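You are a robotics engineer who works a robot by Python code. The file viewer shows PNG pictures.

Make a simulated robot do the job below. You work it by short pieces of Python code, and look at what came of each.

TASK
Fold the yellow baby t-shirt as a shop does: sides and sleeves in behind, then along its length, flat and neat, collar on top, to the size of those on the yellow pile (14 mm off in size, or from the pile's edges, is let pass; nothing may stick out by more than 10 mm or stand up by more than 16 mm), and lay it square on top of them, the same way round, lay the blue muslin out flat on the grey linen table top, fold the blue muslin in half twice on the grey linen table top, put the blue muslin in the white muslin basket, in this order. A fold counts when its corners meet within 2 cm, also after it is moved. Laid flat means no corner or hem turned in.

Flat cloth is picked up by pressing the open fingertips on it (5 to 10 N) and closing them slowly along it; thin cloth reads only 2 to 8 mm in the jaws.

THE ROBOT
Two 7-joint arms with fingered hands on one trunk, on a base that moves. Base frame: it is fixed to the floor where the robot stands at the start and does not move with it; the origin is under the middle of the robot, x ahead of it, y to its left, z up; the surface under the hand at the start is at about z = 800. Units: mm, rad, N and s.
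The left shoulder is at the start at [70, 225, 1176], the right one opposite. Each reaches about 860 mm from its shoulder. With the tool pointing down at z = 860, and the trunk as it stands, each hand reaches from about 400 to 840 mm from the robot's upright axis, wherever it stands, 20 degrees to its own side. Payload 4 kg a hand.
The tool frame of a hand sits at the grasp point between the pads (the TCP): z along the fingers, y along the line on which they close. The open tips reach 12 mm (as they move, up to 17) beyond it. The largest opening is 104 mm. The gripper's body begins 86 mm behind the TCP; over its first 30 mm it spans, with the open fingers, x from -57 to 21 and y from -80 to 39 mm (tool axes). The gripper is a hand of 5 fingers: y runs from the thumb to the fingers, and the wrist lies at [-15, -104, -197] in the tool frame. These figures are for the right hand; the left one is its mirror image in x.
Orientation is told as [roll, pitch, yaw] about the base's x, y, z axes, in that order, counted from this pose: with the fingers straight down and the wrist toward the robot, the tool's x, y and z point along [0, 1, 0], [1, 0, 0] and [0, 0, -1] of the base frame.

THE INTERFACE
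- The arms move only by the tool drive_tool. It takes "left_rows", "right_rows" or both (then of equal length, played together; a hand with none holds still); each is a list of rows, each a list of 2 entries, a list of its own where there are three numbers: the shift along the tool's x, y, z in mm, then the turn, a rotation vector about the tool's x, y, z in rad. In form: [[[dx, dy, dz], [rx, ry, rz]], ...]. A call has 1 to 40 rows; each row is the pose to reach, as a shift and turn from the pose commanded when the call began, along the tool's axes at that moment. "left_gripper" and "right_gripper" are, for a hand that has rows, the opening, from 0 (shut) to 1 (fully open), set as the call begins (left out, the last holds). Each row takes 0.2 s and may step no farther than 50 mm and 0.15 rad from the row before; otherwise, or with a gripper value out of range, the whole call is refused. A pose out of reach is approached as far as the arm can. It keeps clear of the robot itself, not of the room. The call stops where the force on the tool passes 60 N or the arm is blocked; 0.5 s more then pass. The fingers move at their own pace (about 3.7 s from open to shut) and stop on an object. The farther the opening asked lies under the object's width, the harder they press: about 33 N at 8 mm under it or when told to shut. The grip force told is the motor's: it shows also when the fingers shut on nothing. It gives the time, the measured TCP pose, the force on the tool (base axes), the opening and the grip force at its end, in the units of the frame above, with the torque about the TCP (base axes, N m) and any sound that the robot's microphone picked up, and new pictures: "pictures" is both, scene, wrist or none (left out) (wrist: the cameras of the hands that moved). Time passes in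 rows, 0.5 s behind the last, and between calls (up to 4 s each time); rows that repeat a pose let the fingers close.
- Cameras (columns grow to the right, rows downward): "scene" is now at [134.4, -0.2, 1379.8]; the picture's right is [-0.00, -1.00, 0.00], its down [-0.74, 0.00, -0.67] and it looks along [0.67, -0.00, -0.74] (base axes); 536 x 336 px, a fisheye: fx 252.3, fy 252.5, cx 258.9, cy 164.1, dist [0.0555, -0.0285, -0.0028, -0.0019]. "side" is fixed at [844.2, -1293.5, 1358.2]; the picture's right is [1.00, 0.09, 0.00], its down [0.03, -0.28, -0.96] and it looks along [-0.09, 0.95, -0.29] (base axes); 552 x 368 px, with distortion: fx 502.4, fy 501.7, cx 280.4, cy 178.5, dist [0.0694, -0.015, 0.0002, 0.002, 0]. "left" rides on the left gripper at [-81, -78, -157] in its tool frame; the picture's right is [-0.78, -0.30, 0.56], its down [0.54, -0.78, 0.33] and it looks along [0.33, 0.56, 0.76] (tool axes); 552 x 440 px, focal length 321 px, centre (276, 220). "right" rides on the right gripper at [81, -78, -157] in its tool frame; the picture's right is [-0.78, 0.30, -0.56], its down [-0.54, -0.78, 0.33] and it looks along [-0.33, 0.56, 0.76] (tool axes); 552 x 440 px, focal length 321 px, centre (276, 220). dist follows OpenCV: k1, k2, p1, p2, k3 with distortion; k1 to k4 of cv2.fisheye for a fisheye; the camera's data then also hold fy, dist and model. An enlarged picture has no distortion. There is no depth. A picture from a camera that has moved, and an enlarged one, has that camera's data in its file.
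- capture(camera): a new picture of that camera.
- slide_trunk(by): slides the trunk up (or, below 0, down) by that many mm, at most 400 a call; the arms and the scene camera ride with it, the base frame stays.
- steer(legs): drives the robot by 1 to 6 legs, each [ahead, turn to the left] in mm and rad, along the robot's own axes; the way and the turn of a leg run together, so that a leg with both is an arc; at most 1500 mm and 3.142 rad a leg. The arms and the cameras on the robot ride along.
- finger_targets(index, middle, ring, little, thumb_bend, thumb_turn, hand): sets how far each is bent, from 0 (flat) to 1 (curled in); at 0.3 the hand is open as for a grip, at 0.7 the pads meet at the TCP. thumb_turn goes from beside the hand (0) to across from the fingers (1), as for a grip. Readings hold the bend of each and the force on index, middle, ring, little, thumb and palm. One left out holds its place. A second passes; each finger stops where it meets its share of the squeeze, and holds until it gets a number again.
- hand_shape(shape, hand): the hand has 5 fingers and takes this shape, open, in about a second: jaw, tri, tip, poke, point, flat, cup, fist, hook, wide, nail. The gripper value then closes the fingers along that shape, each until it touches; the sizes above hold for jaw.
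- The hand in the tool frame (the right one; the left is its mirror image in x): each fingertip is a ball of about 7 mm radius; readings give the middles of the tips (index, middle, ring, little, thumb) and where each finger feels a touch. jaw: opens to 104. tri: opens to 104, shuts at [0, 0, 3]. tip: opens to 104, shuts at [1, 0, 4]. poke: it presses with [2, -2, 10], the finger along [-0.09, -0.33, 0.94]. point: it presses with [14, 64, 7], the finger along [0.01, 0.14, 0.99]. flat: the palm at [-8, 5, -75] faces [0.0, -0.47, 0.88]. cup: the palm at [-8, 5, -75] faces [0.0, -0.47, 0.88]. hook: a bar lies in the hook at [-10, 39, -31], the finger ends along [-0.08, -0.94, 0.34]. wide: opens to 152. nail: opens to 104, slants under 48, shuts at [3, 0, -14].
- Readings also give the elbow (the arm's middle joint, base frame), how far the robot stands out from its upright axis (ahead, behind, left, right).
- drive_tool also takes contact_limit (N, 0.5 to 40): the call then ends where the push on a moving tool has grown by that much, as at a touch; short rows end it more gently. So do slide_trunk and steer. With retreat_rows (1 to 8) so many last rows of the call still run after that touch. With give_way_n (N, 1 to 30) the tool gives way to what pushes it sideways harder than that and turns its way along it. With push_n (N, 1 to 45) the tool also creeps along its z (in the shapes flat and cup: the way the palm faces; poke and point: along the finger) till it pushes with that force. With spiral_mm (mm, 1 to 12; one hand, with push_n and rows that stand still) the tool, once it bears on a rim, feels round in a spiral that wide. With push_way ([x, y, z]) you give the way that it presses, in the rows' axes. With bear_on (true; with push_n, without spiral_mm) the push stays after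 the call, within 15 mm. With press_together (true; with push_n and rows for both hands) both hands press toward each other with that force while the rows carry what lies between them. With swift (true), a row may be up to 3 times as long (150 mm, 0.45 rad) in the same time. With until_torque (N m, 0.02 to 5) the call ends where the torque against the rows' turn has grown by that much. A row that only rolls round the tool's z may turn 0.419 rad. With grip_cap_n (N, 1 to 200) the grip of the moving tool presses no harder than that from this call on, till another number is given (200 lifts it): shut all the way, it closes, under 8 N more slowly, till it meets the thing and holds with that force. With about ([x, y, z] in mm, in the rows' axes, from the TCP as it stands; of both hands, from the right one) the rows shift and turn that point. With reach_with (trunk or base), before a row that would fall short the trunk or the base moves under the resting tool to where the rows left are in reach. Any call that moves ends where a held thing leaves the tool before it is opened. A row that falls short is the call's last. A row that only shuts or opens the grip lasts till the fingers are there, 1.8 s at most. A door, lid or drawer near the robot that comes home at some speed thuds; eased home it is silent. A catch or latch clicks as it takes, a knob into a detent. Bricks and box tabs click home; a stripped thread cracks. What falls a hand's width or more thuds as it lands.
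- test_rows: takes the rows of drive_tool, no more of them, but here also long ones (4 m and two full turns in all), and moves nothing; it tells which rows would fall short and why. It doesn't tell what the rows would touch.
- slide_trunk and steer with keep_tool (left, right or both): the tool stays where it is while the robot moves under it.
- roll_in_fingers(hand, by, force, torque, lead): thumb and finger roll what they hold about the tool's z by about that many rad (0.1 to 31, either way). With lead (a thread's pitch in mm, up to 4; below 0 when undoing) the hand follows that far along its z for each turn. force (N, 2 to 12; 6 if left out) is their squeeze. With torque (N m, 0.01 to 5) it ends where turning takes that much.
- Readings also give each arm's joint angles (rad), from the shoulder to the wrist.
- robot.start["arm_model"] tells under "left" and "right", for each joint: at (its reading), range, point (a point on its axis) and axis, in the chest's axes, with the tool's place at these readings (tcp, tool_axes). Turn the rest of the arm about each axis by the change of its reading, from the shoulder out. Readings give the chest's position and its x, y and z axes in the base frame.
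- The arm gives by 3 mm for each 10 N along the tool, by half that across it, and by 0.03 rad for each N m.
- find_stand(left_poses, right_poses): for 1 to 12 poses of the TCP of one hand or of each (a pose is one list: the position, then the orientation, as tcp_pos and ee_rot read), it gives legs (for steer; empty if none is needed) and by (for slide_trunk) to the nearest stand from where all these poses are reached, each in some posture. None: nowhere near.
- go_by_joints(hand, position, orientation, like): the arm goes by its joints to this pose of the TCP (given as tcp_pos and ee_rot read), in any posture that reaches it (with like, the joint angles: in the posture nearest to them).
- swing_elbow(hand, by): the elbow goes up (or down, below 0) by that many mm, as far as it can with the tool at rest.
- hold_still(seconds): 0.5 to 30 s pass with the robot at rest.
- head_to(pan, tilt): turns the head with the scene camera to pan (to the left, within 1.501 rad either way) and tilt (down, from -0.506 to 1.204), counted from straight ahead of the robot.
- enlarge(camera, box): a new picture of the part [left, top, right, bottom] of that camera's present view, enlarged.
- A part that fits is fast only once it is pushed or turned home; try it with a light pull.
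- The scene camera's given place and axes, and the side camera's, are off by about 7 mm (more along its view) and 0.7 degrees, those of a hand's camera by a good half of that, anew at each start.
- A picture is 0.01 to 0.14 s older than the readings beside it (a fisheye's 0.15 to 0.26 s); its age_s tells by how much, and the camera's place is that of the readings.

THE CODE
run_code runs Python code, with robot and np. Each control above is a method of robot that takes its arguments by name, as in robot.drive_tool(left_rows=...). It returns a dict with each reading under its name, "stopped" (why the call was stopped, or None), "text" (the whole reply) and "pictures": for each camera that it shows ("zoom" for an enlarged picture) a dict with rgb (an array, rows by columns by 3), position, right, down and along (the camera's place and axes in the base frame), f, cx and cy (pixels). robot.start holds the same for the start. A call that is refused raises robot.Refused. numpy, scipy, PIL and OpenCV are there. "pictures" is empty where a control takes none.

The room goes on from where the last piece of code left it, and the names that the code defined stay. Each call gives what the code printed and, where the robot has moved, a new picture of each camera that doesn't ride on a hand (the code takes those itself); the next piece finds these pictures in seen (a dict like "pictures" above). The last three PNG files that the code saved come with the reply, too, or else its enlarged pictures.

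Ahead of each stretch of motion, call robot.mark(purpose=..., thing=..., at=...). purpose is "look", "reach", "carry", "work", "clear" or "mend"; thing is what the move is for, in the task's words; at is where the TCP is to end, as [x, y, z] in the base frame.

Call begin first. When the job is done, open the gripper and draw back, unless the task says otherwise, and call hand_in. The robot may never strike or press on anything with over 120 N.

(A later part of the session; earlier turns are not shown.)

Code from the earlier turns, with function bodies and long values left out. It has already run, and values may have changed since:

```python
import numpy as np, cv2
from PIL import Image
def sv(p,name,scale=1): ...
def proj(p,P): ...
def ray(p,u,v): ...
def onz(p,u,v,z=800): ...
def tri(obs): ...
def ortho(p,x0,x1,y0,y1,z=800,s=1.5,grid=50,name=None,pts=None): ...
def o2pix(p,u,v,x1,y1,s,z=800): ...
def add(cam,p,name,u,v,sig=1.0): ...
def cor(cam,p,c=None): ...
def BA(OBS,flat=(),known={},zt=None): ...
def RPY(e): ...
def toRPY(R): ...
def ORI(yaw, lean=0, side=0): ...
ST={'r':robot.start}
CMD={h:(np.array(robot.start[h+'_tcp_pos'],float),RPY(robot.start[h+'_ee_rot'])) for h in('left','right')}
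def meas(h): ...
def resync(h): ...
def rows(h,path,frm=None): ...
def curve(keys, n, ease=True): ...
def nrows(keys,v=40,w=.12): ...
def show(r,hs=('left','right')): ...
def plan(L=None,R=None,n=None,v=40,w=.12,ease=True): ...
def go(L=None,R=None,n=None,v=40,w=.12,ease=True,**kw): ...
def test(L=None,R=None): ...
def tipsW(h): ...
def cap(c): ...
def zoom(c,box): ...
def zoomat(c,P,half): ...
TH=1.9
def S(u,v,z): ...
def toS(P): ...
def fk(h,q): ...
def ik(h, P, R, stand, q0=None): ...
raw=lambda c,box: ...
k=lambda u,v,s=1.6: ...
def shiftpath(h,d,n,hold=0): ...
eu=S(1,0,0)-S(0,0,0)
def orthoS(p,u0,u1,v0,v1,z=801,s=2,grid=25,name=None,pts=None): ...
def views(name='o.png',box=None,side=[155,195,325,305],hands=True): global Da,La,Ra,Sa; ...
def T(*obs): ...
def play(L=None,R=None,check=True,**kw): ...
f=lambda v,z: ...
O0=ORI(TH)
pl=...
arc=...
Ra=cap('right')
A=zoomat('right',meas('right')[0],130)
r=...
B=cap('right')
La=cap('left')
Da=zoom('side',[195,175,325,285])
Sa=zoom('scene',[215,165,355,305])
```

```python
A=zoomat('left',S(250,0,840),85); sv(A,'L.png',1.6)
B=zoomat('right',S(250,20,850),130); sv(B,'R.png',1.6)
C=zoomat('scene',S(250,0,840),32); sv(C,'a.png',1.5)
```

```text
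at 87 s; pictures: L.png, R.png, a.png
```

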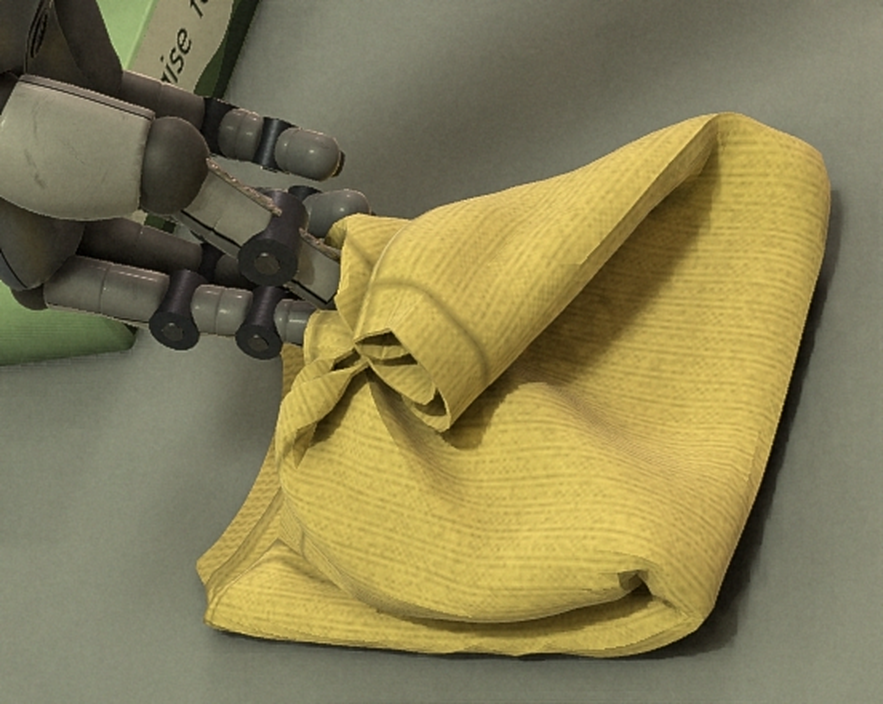

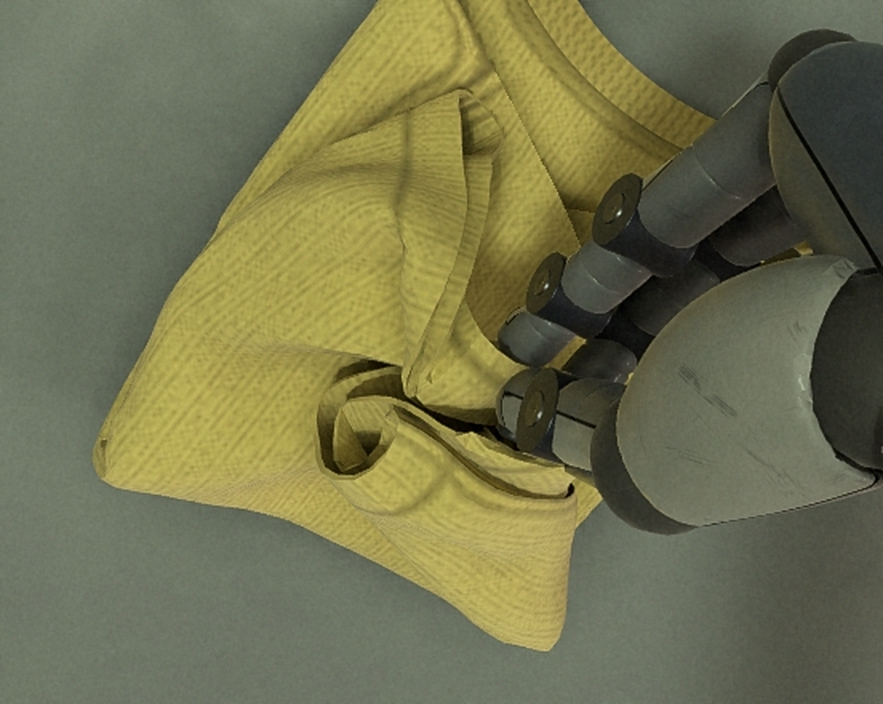

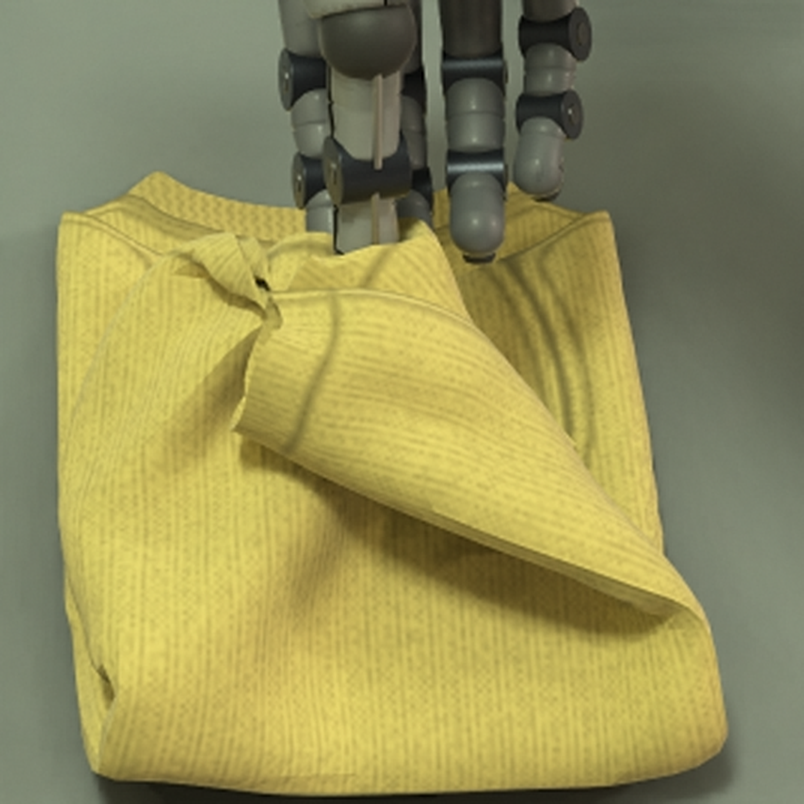

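```python
robot.mark(purpose='work',thing='yellow baby t-shirt',at=S(305,6,846).tolist())
r=go(R=[(S(292,7,862),ORI(TH,47)),(S(305,6,846),ORI(TH+2,46))],n=5)
A=zoomat('left',S(260,0,830),85); sv(A,'L.png',1.5)
Da=zoom('side',[205,195,325,285]); sv(Da,'s.png',1.6)
Sa=zoom('scene',[235,165,335,260]); orthoS(Sa,130,380,-130,130,s=3,z=812,name='o.png');
```

```text
t 88.0 stopped None
  right [760.1, -87.5, 844.9] [-0.    0.8   0.06] F [0.5, 0.1, 1.9] w 0.0 g 15.1 ff [0.1, 0.0, 0.0, 0.0, 0.0, 0.0]
at 91 s; pictures: scene, side, L.png, s.png, o.png
```

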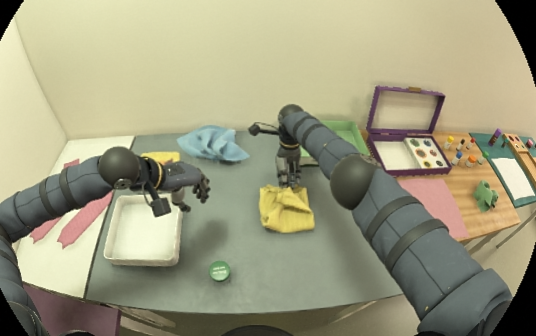

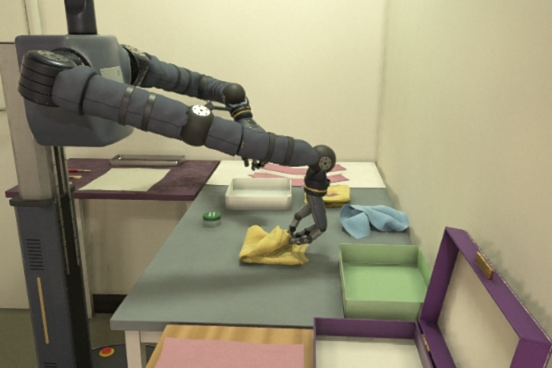

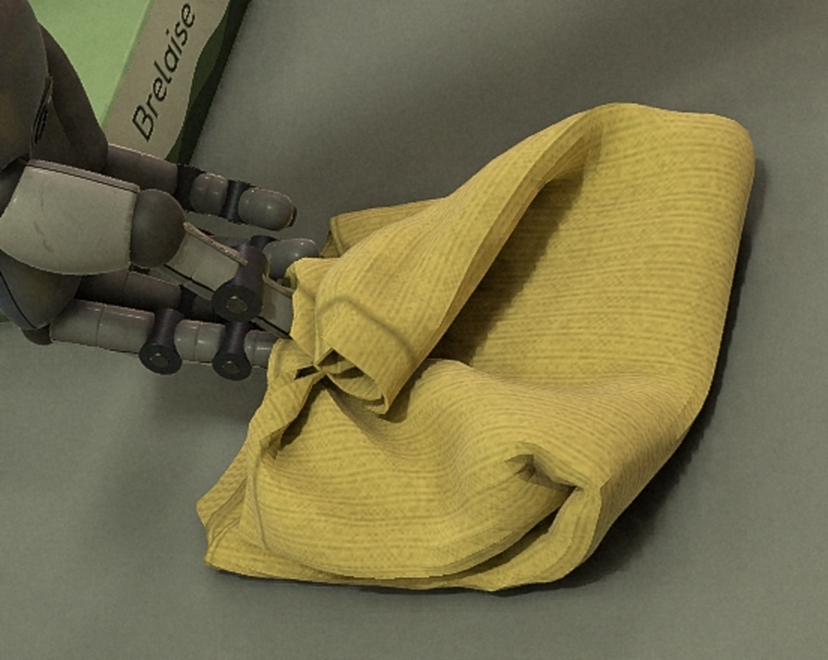

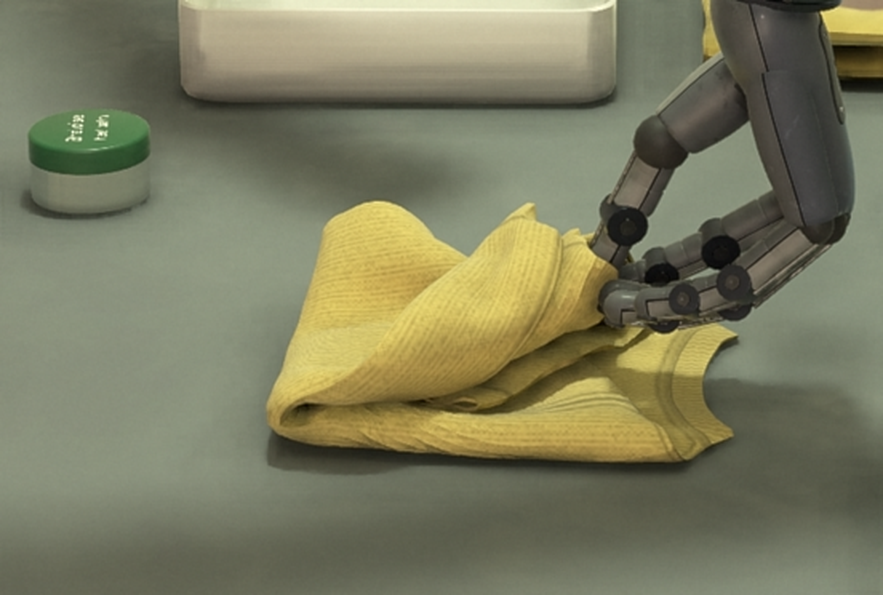

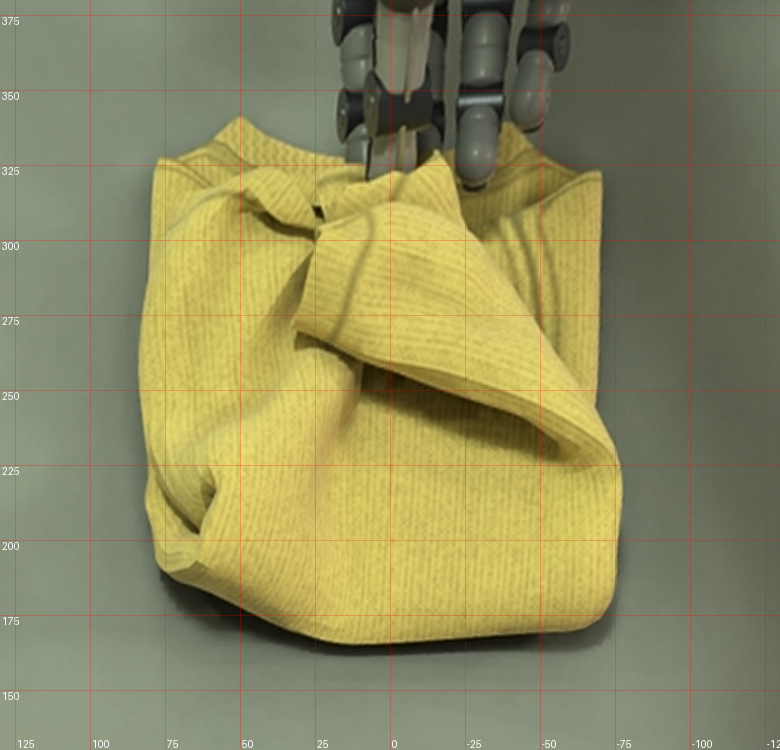

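```python
robot.mark(purpose='mend',thing='yellow baby t-shirt',at=S(282,8,882).tolist())
r=go(R=[(S(286,7,872),ORI(TH+2,44,14)),(S(280,8,886),ORI(TH+2,40,38))],n=8)
A=zoomat('left',S(260,0,840),85); sv(A,'L.png',1.5)
Da=zoom('side',[205,185,325,285]); sv(Da,'s.png',1.6)
Sa=zoom('scene',[235,160,335,260]); orthoS(Sa,130,380,-130,130,s=3,z=812,name='o.png');
```

```text
t 93.6 stopped None
  right [735.8, -87.3, 884.4] [0.79 0.53 0.55] F [-0.2, -0.9, -0.1] w 0.0 g 15.1 ff [0.1, 0.0, 0.0, 0.1, 0.0, 0.1]
at 94 s; pictures: scene, side, L.png, s.png, o.png
```

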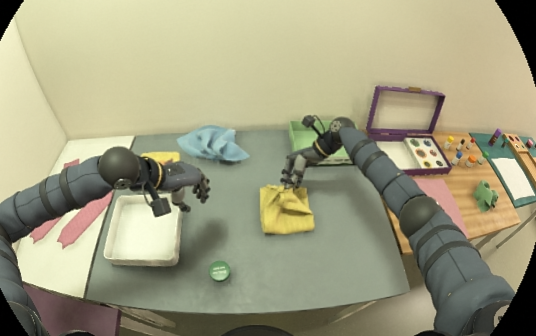

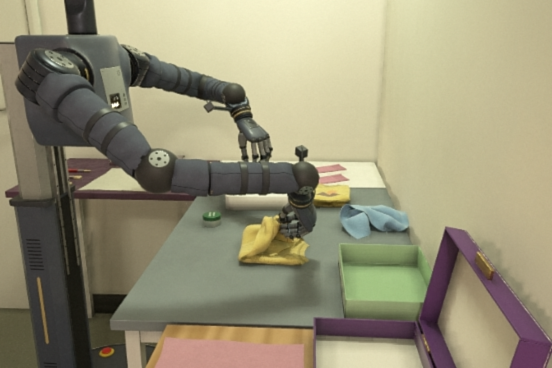

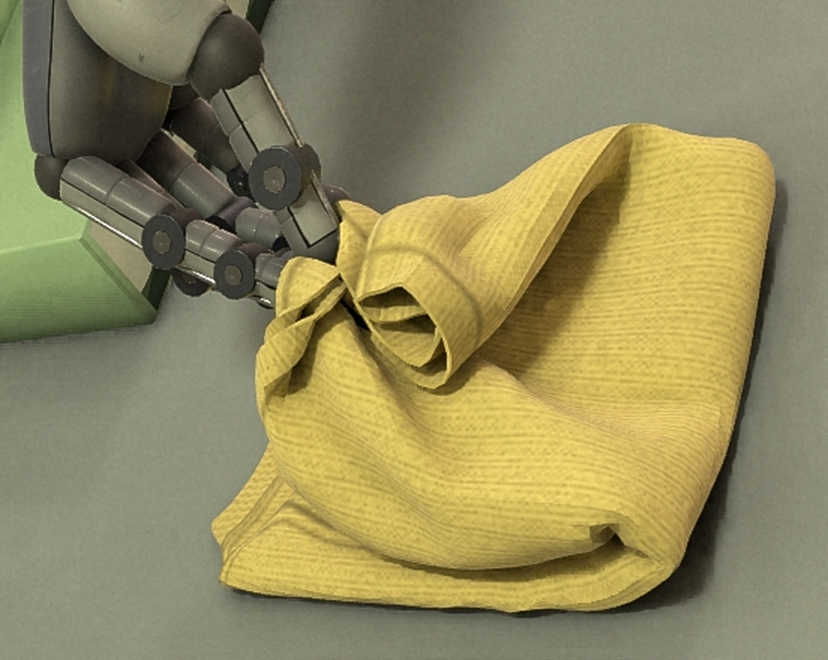

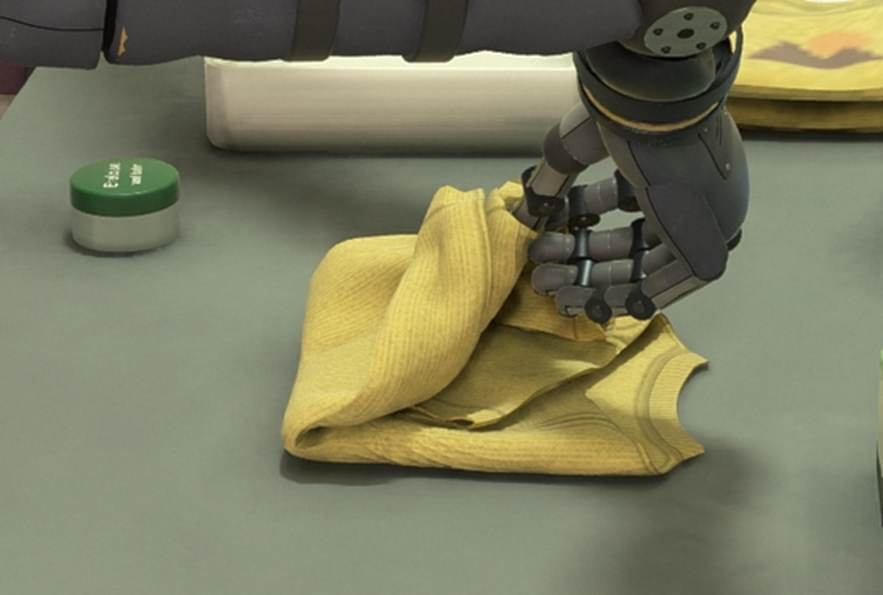

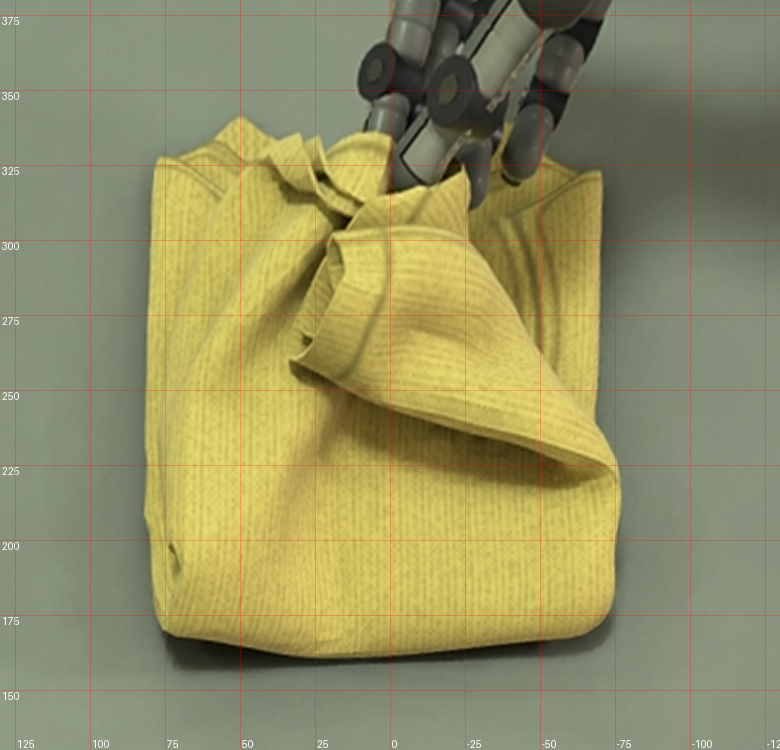

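```python
B=zoomat('right',S(270,30,850),140); sv(B,'R.png',1.6)
C=zoomat('side',S(285,30,840),26); sv(C,'s.png',1.6)
A=zoomat('left',S(285,40,840),50); sv(A,'L.png',1.6)
E=zoomat('scene',S(285,30,840),20)
print(B['position'],toS(B['position']),toS(A['position']),A['position'][2])
```

```text
[ 779.85844443 -127.06347006 1069.94258592] [322.38946951 -34.57135721] [ 51.26356145 243.48749444] 1139.6198523914154
at 94 s; pictures: R.png, s.png, L.png
```

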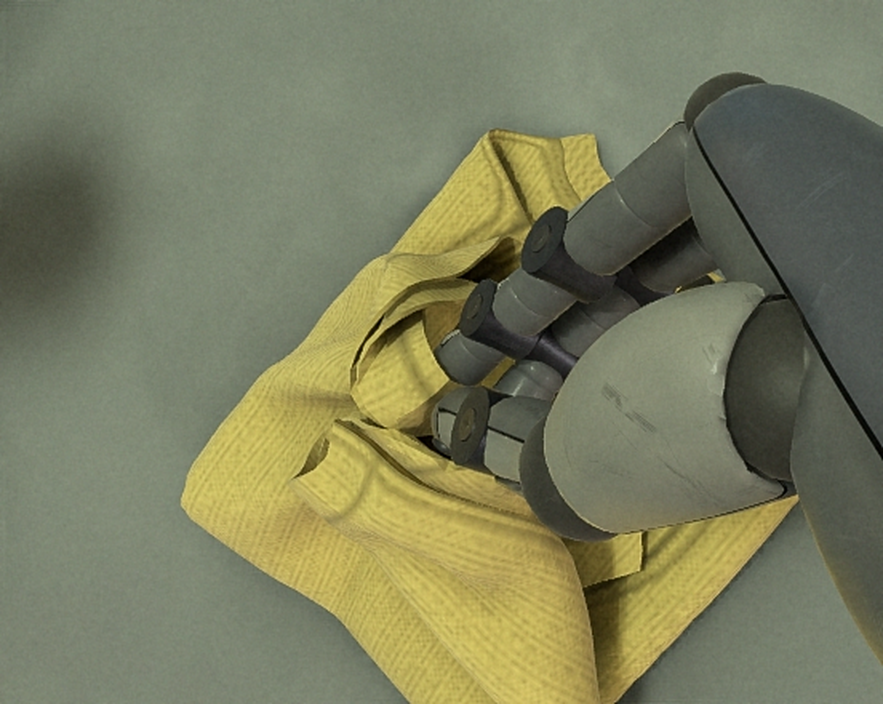

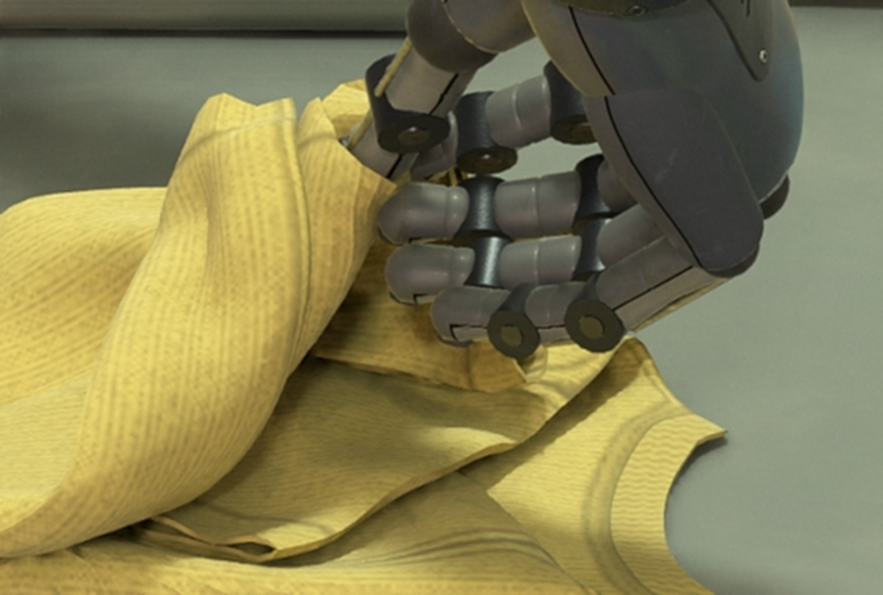

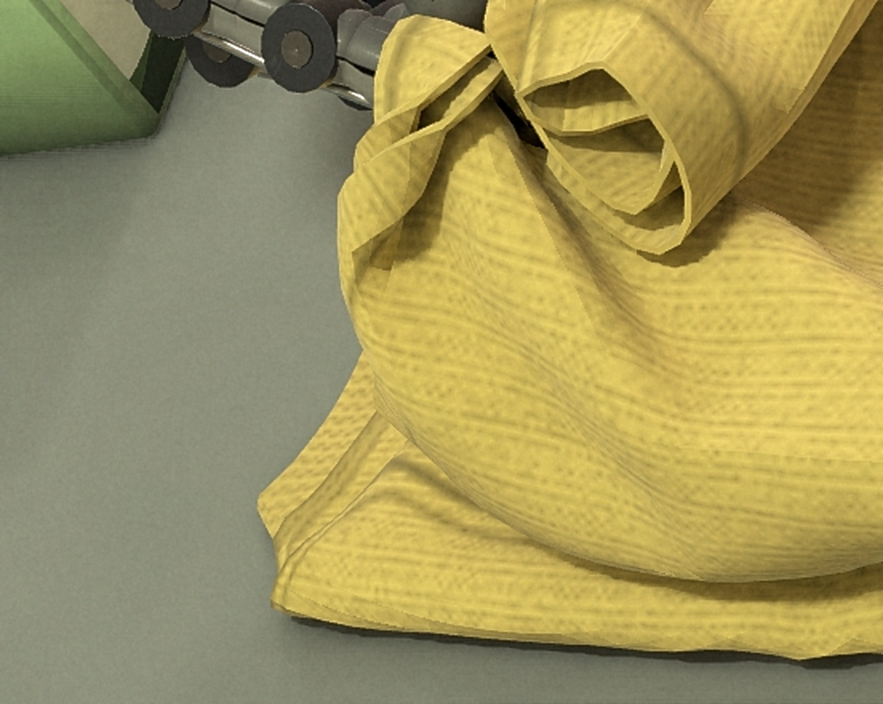

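```python
robot.mark(purpose='clear',thing='yellow baby t-shirt',at=S(290,14,876).tolist())
r=go(R=[(S(290,14,876),ORI(TH+2,38,25))],n=5,rg=.25)
A=zoomat('left',S(260,0,840),85); sv(A,'L.png',1.5)
Da=zoom('side',[205,185,325,285]); sv(Da,'s.png',1.6)
Sa=zoom('scene',[235,160,335,260]); orthoS(Sa,130,380,-130,130,s=3,z=812,name='o.png');
```

```text
t 95.2 stopped None
  right [746.0, -79.8, 875.6] [0.53 0.59 0.39] F [-0.2, 0.3, 0.3] w 26.9 g 0.2 ff [0.0, 0.0, 0.1, 0.0, 0.0, 0.0]
at 95 s; pictures: scene, side, L.png, s.png, o.png
```

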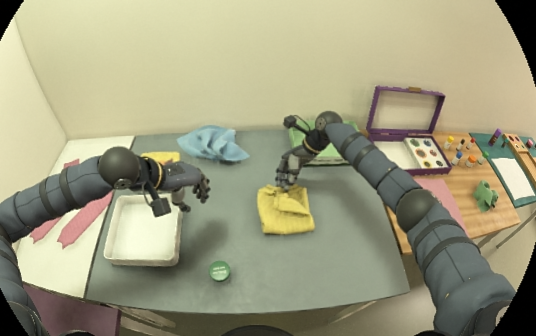

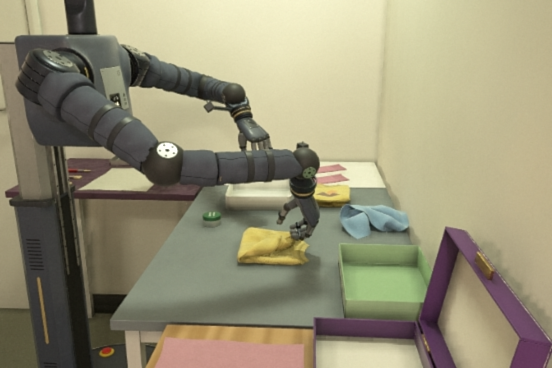

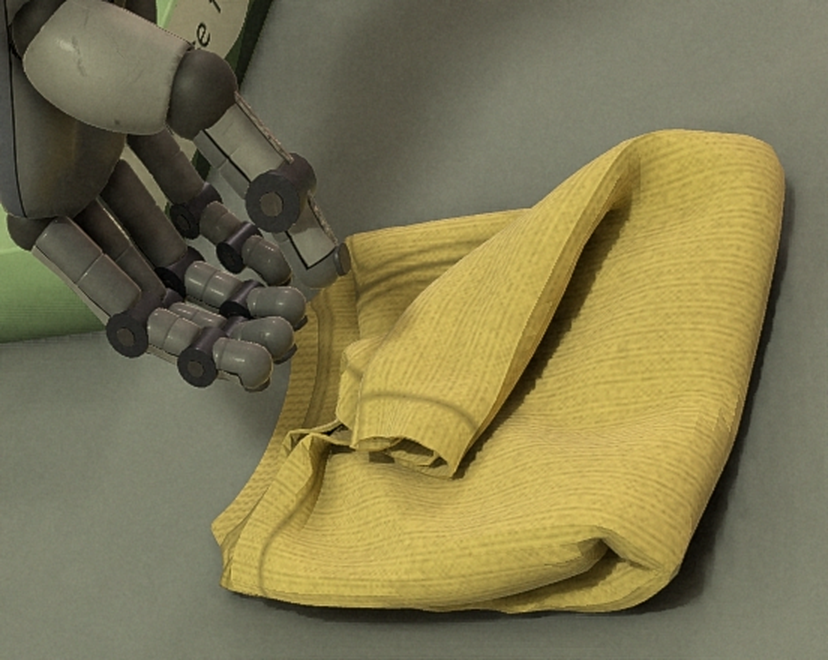

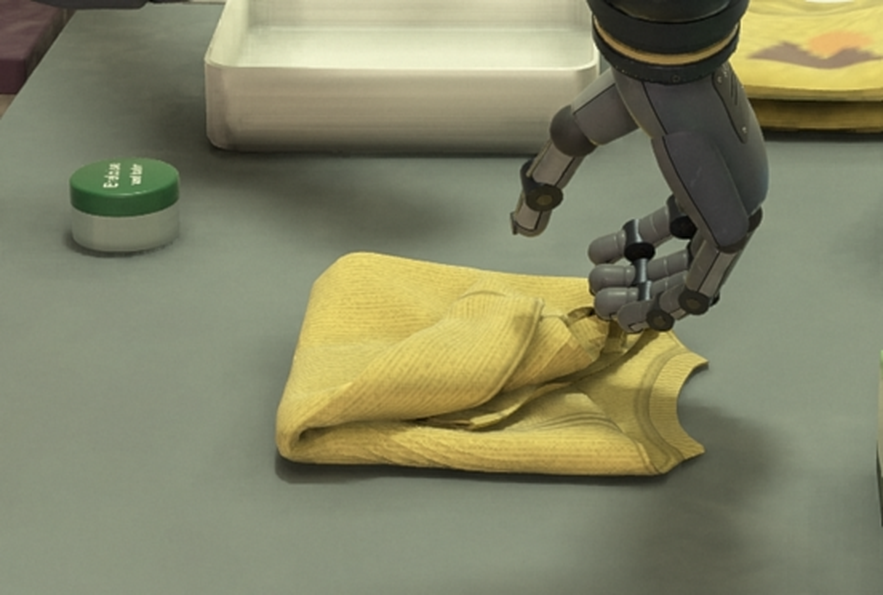

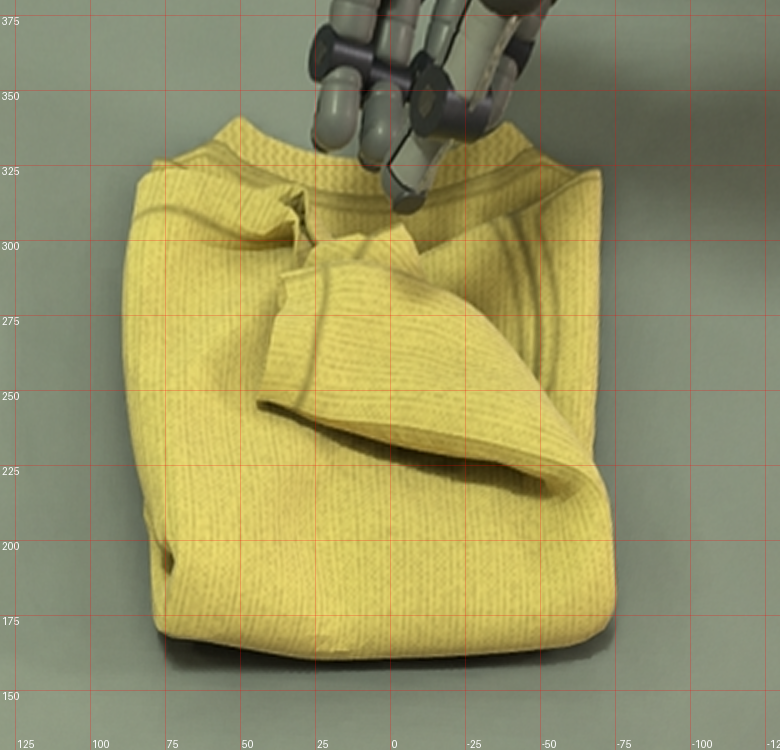

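```python
E=zoomat('scene',S(265,0,830),24); sv(E,'a.png',1.5)
B=zoomat('right',S(265,10,835),120); sv(B,'R.png',1.6)
A2=zoomat('left',S(260,20,835),45); sv(A2,'L.png',1.6)
stand=(165,0,0,1256)
for yaw in(-45,-30):
    q=np.array(ST['r']['right_joint angles'])
    for P,R in[(S(250,25,880),ORI(yaw,-10)),(S(248,30,840),ORI(yaw,-30)),(S(285,-15,890),ORI(yaw,0)),(S(322,-55,835),ORI(yaw,35))]:
        q,e,pts=ik('right',P,R,stand,q); print(yaw,P.round(),'err %.1f'%e,q.round(2),'elb',pts[3].round(),'wr',pts[5].round())
    test(R=curve([CMD['right'],(S(280,20,900),ORI(-10,10)),(S(250,25,880),ORI(yaw,-10)),(S(248,30,840),ORI(yaw,-30)),(S(285,-15,890),ORI(yaw,0)),(S(322,-55,835),ORI(yaw,35))],36))
```

```text
-45 [706. -70. 880.] err 0.0 [ 1.19  0.22 -1.73  1.58  0.54 -1.85  2.2 ] elb [ 537. -278. 1133.] wr [ 598.   16. 1056.]
-45 [703. -65. 840.] err 0.0 [ 1.13  0.02 -1.99  1.36  0.36 -1.96  2.36] elb [ 530. -213. 1107.] wr [559.  58. 959.]
-45 [ 742. -109.  890.] err 0.0 [ 1.26  0.36 -1.66  1.53  0.7  -1.65  2.04] elb [ 535. -322. 1156.] wr [ 657.  -45. 1087.]
-45 [ 780. -147.  835.] err 0.0 [ 1.11  0.35 -1.31  0.92  1.14 -1.38  1.34] elb [ 521. -321. 1121.] wr [ 789. -178. 1056.]
every row is in reach
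right fingertips at the last pose, as now bent (base frame): [[794.0, -154.0, 820.0], [782.0, -166.0, 820.0], [772.0, -179.0, 822.0], [768.0, -197.0, 831.0], [766.0, -135.0, 844.0]]
-30 [706. -70. 880.] err 0.0 [ 1.17  0.33 -1.72  1.71  0.4  -1.72  2.  ] elb [ 527. -312. 1128.] wr [ 579.  -14. 1056.]
-30 [703. -65. 840.] err 0.0 [ 1.05  0.18 -1.91  1.55  0.04 -1.85  2.16] elb [ 516. -266. 1087.] wr [532.  17. 959.]
-30 [ 742. -109.  890.] err 0.0 [ 1.12  0.44 -1.5   1.63  0.52 -1.58  1.74] elb [ 512. -348. 1125.] wr [ 644.  -69. 1087.]
-30 [ 780. -147.  835.] err 0.0 [ 1.11  0.32 -1.28  0.86  1.12 -1.37  1.05] elb [ 524. -309. 1120.] wr [ 797. -174. 1056.]
every row is in reach
right fingertips at the last pose, as now bent (base frame): [[795.0, -150.0, 820.0], [786.0, -165.0, 820.0], [780.0, -180.0, 822.0], [781.0, -198.0, 831.0], [763.0, -139.0, 844.0]]
at 95 s; pictures: scene, side, a.png, R.png, L.png
```

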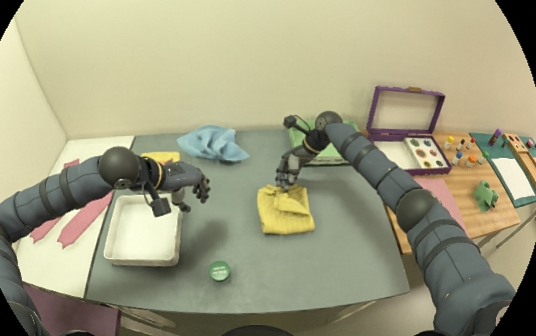

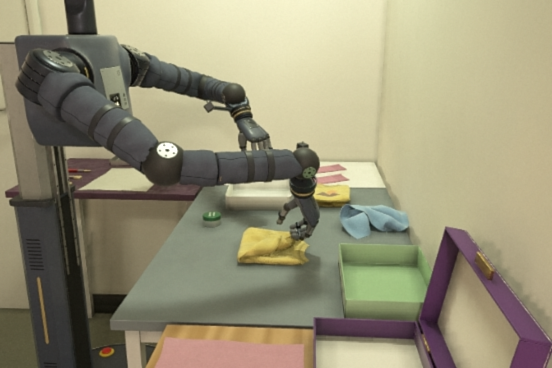

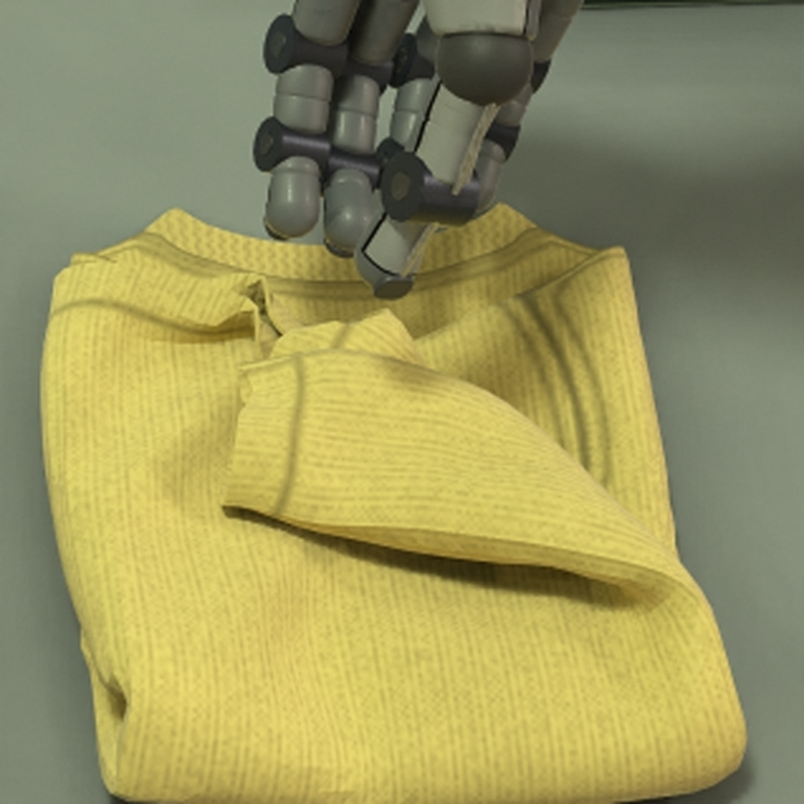

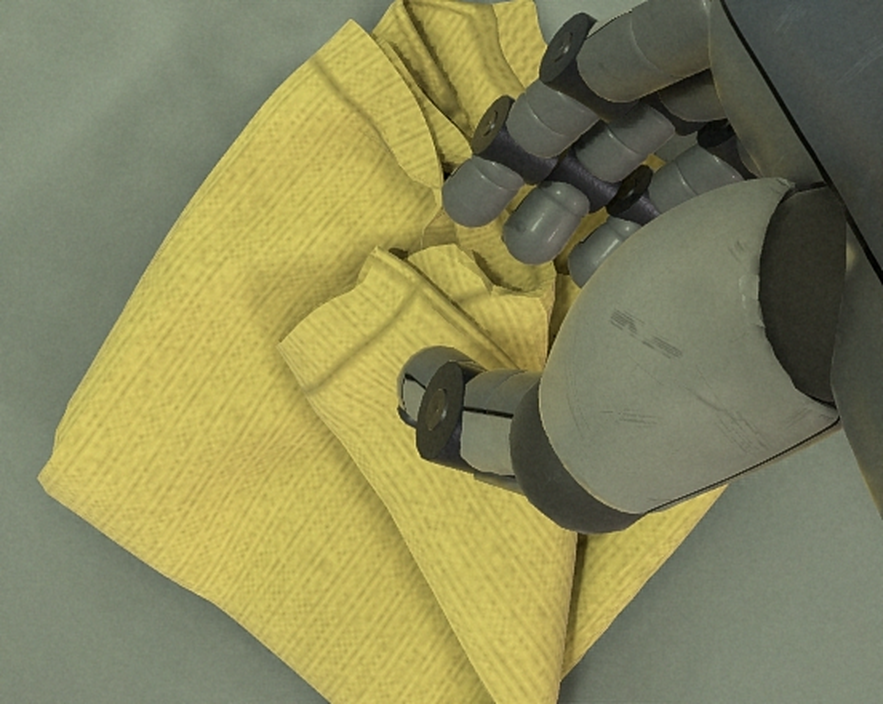

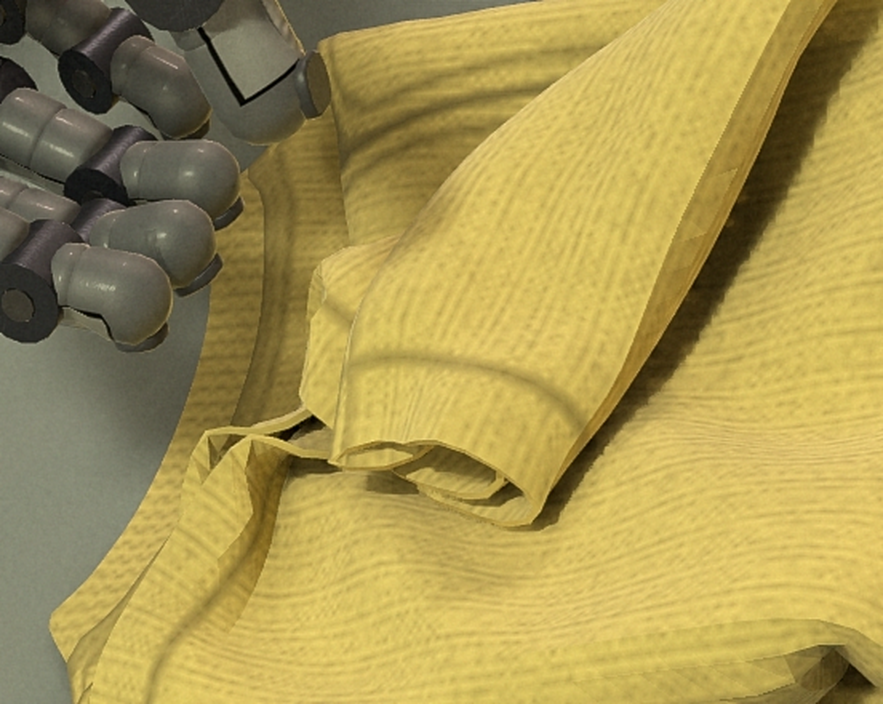

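```python
print('tip',T((E,222,507,1.5),(B,279,345,1.6),(A2,532,524,1.6)))
print('seam',T((E,239,368,1.5),(B,376,247,1.6),(A2,329,462,1.6)))
print('hemline outer',T((E,279,516,1.5),(B,303,394,1.6),(A2,586,429,1.6)))
print('hemline seam',T((E,299,356,1.5),(B,420,285,1.6),(A2,350,362,1.6)))
print('left hem corner',T((E,54,268,1.5),(B,351,19,1.6)))
print('left hemline',T((E,47,315,1.5),(B,314,56,1.6)))
print('crumple',T((E,259,282,1.5),(A2,207,432,1.6)))
print('foldcorner L',T((E,112,790,1.5),(B,39,478,1.6)))
print('collar L',T((E,174,208,1.5),(A2,50,622,1.6)))
```

```text
tip (array([238.3,  45.5, 825.8]), array([0.7, 1.4, 1.6]))
seam (array([274.7,  38.7, 832.9]), array([0.9, 0.3, 0.8]))
hemline outer (array([232.9,  32. , 829.1]), array([0.6, 0.6, 0.5]))
hemline seam (array([274.5,  23.6, 837.1]), array([0.8, 0.9, 1.2]))
left hem corner (array([316.5,  83.6, 818.8]), array([0.6, 0.6]))
left hemline (array([302.4,  85.9, 817.5]), array([0.6, 0.6]))
crumple (array([300.2,  31.9, 834. ]), array([0.7, 0.7]))
foldcorner L (array([165.5,  76.2, 821.3]), array([0.7, 0.7]))
collar L (array([349. ,  49.4, 801.7]), array([0.2, 0.2]))
at 95 s; pictures: none, as the robot has not moved
```

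```python
OD=ORI(-30,-35)
robot.mark(purpose='mend',thing='yellow baby t-shirt',at=S(241,28,831).tolist())
r=go(R=[(S(275,22,898),ORI(-10,8)),(S(238,31,875),ORI(-27,-26)),(S(235,32,850),OD),(S(238,30.5,837),OD),(S(246,25.5,836),OD)],rg=.25)
A=zoomat('left',S(250,25,830),60)
r=play(R=shiftpath('right',S(241,28,831)-CMD['right'][0],5,1),rg=0,grip_cap_n=12)
print(r['right_fingertips'],r['right_elbow'])
B=zoomat('right',meas('right')[0],110)
Image.fromarray(np.hstack([A['rgb'],B['rgb']])).save('LR.png')
r=go(R=[(S(247,22,856),ORI(-30,-28)),(S(262,4,878),ORI(-30,-12))],n=5)
B=zoomat('right',meas('right')[0],150); sv(B,'R.png',1.5)
Da=zoom('side',[205,185,325,285]); sv(Da,'s.png',1.6)
```

```text
t 99.5 stopped None
  right [701.9, -70.3, 834.7] [-0.   -0.61 -0.52] F [0.3, 0.4, 0.3] w 26.9 g 0.1 ff [0.0, 0.0, 0.0, 0.1, 0.1, 0.0]
t 102.0 stopped None
  right [696.5, -67.7, 830.2] [-0.   -0.61 -0.52] F [-0.4, -0.2, -0.5] w 0.0 g 12.1 ff [0.0, 0.1, 0.1, 0.0, 0.1, 0.0]
[[4.7, 4.6, 5.5], [-11.0, 2.7, 4.0], [-27.7, 0.1, -0.3], [-43.0, 0.7, -11.8], [0.2, -8.2, 3.9]] [463.0, -274.0, 1022.0]
t 104.2 stopped None
  right [718.1, -91.4, 876.6] [ 0.   -0.22 -0.52] F [0.7, -0.7, -0.6] w 0.0 g 11.6 ff [0.0, 0.0, 0.1, 0.0, 0.0, 0.1]
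at 104 s; pictures: scene, side, LR.png, R.png, s.png
```

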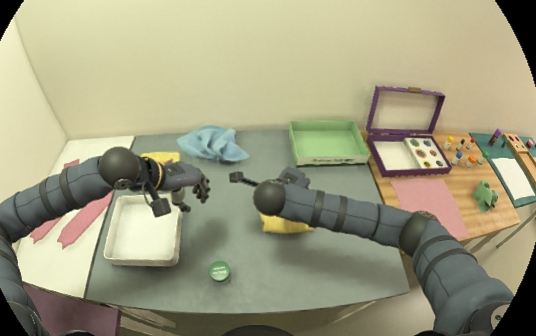

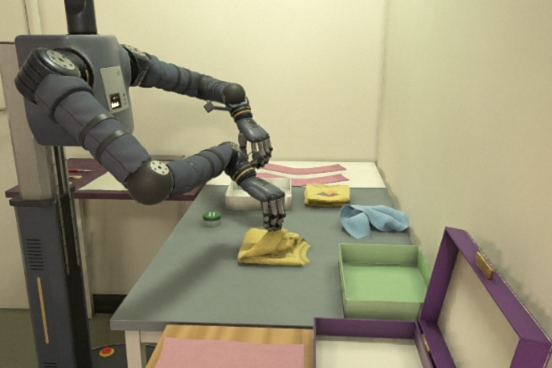

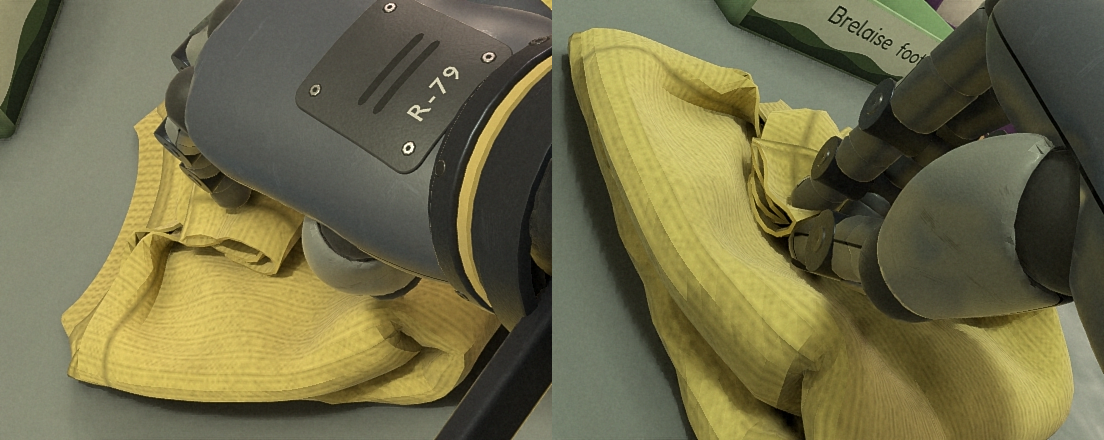

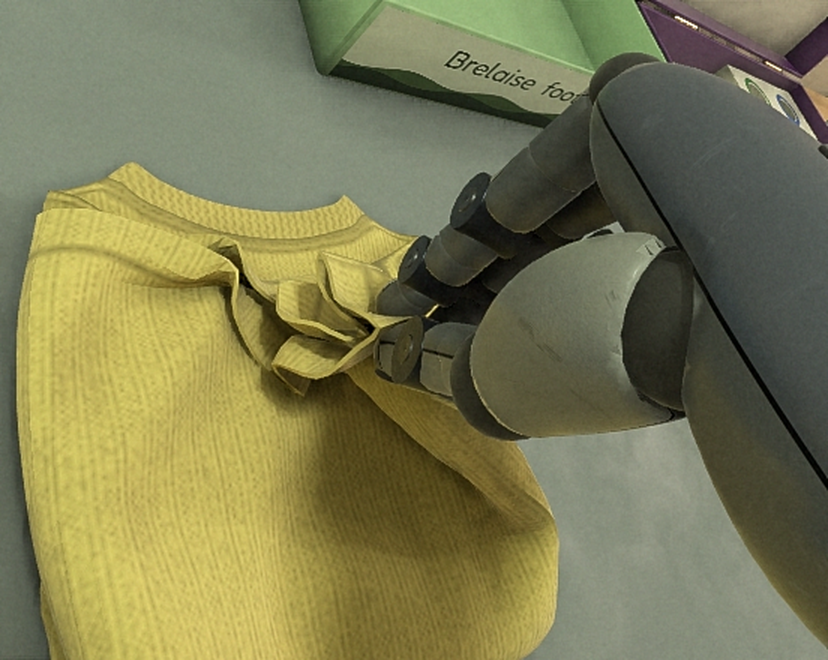

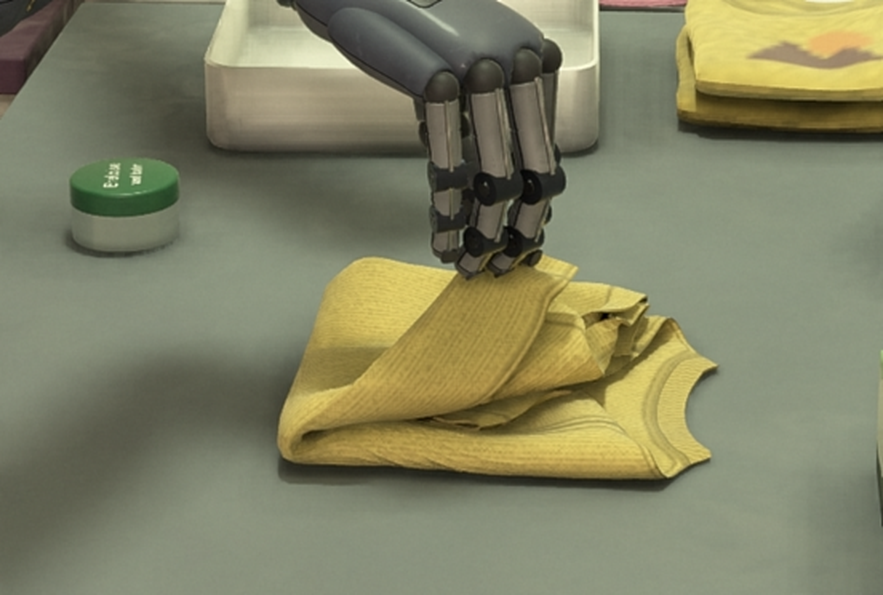

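```python
robot.mark(purpose='mend',thing='yellow baby t-shirt',at=S(322,-60,840).tolist())
r=go(R=[(S(288,-26,884),ORI(-45,8)),(S(312,-52,864),ORI(-56,24)),(S(322,-60,842),ORI(-62,32))],n=10)
A=zoomat('left',S(260,0,830),85); sv(A,'L.png',1.5)
B=zoomat('right',S(290,-10,825),170); sv(B,'R.png',1.5)
Sa=zoom('scene',[235,160,335,260]); orthoS(Sa,130,380,-130,130,s=3,z=812,name='o.png');
```

```text
t 106.7 stopped None
  right [780.2, -152.7, 840.6] [ 0.    0.56 -1.08] F [-0.5, -0.6, -0.3] w 0.0 g 11.7 ff [0.0, 0.0, 0.0, 0.0, 0.0, 0.1]
at 107 s; pictures: scene, side, L.png, R.png, o.png
```

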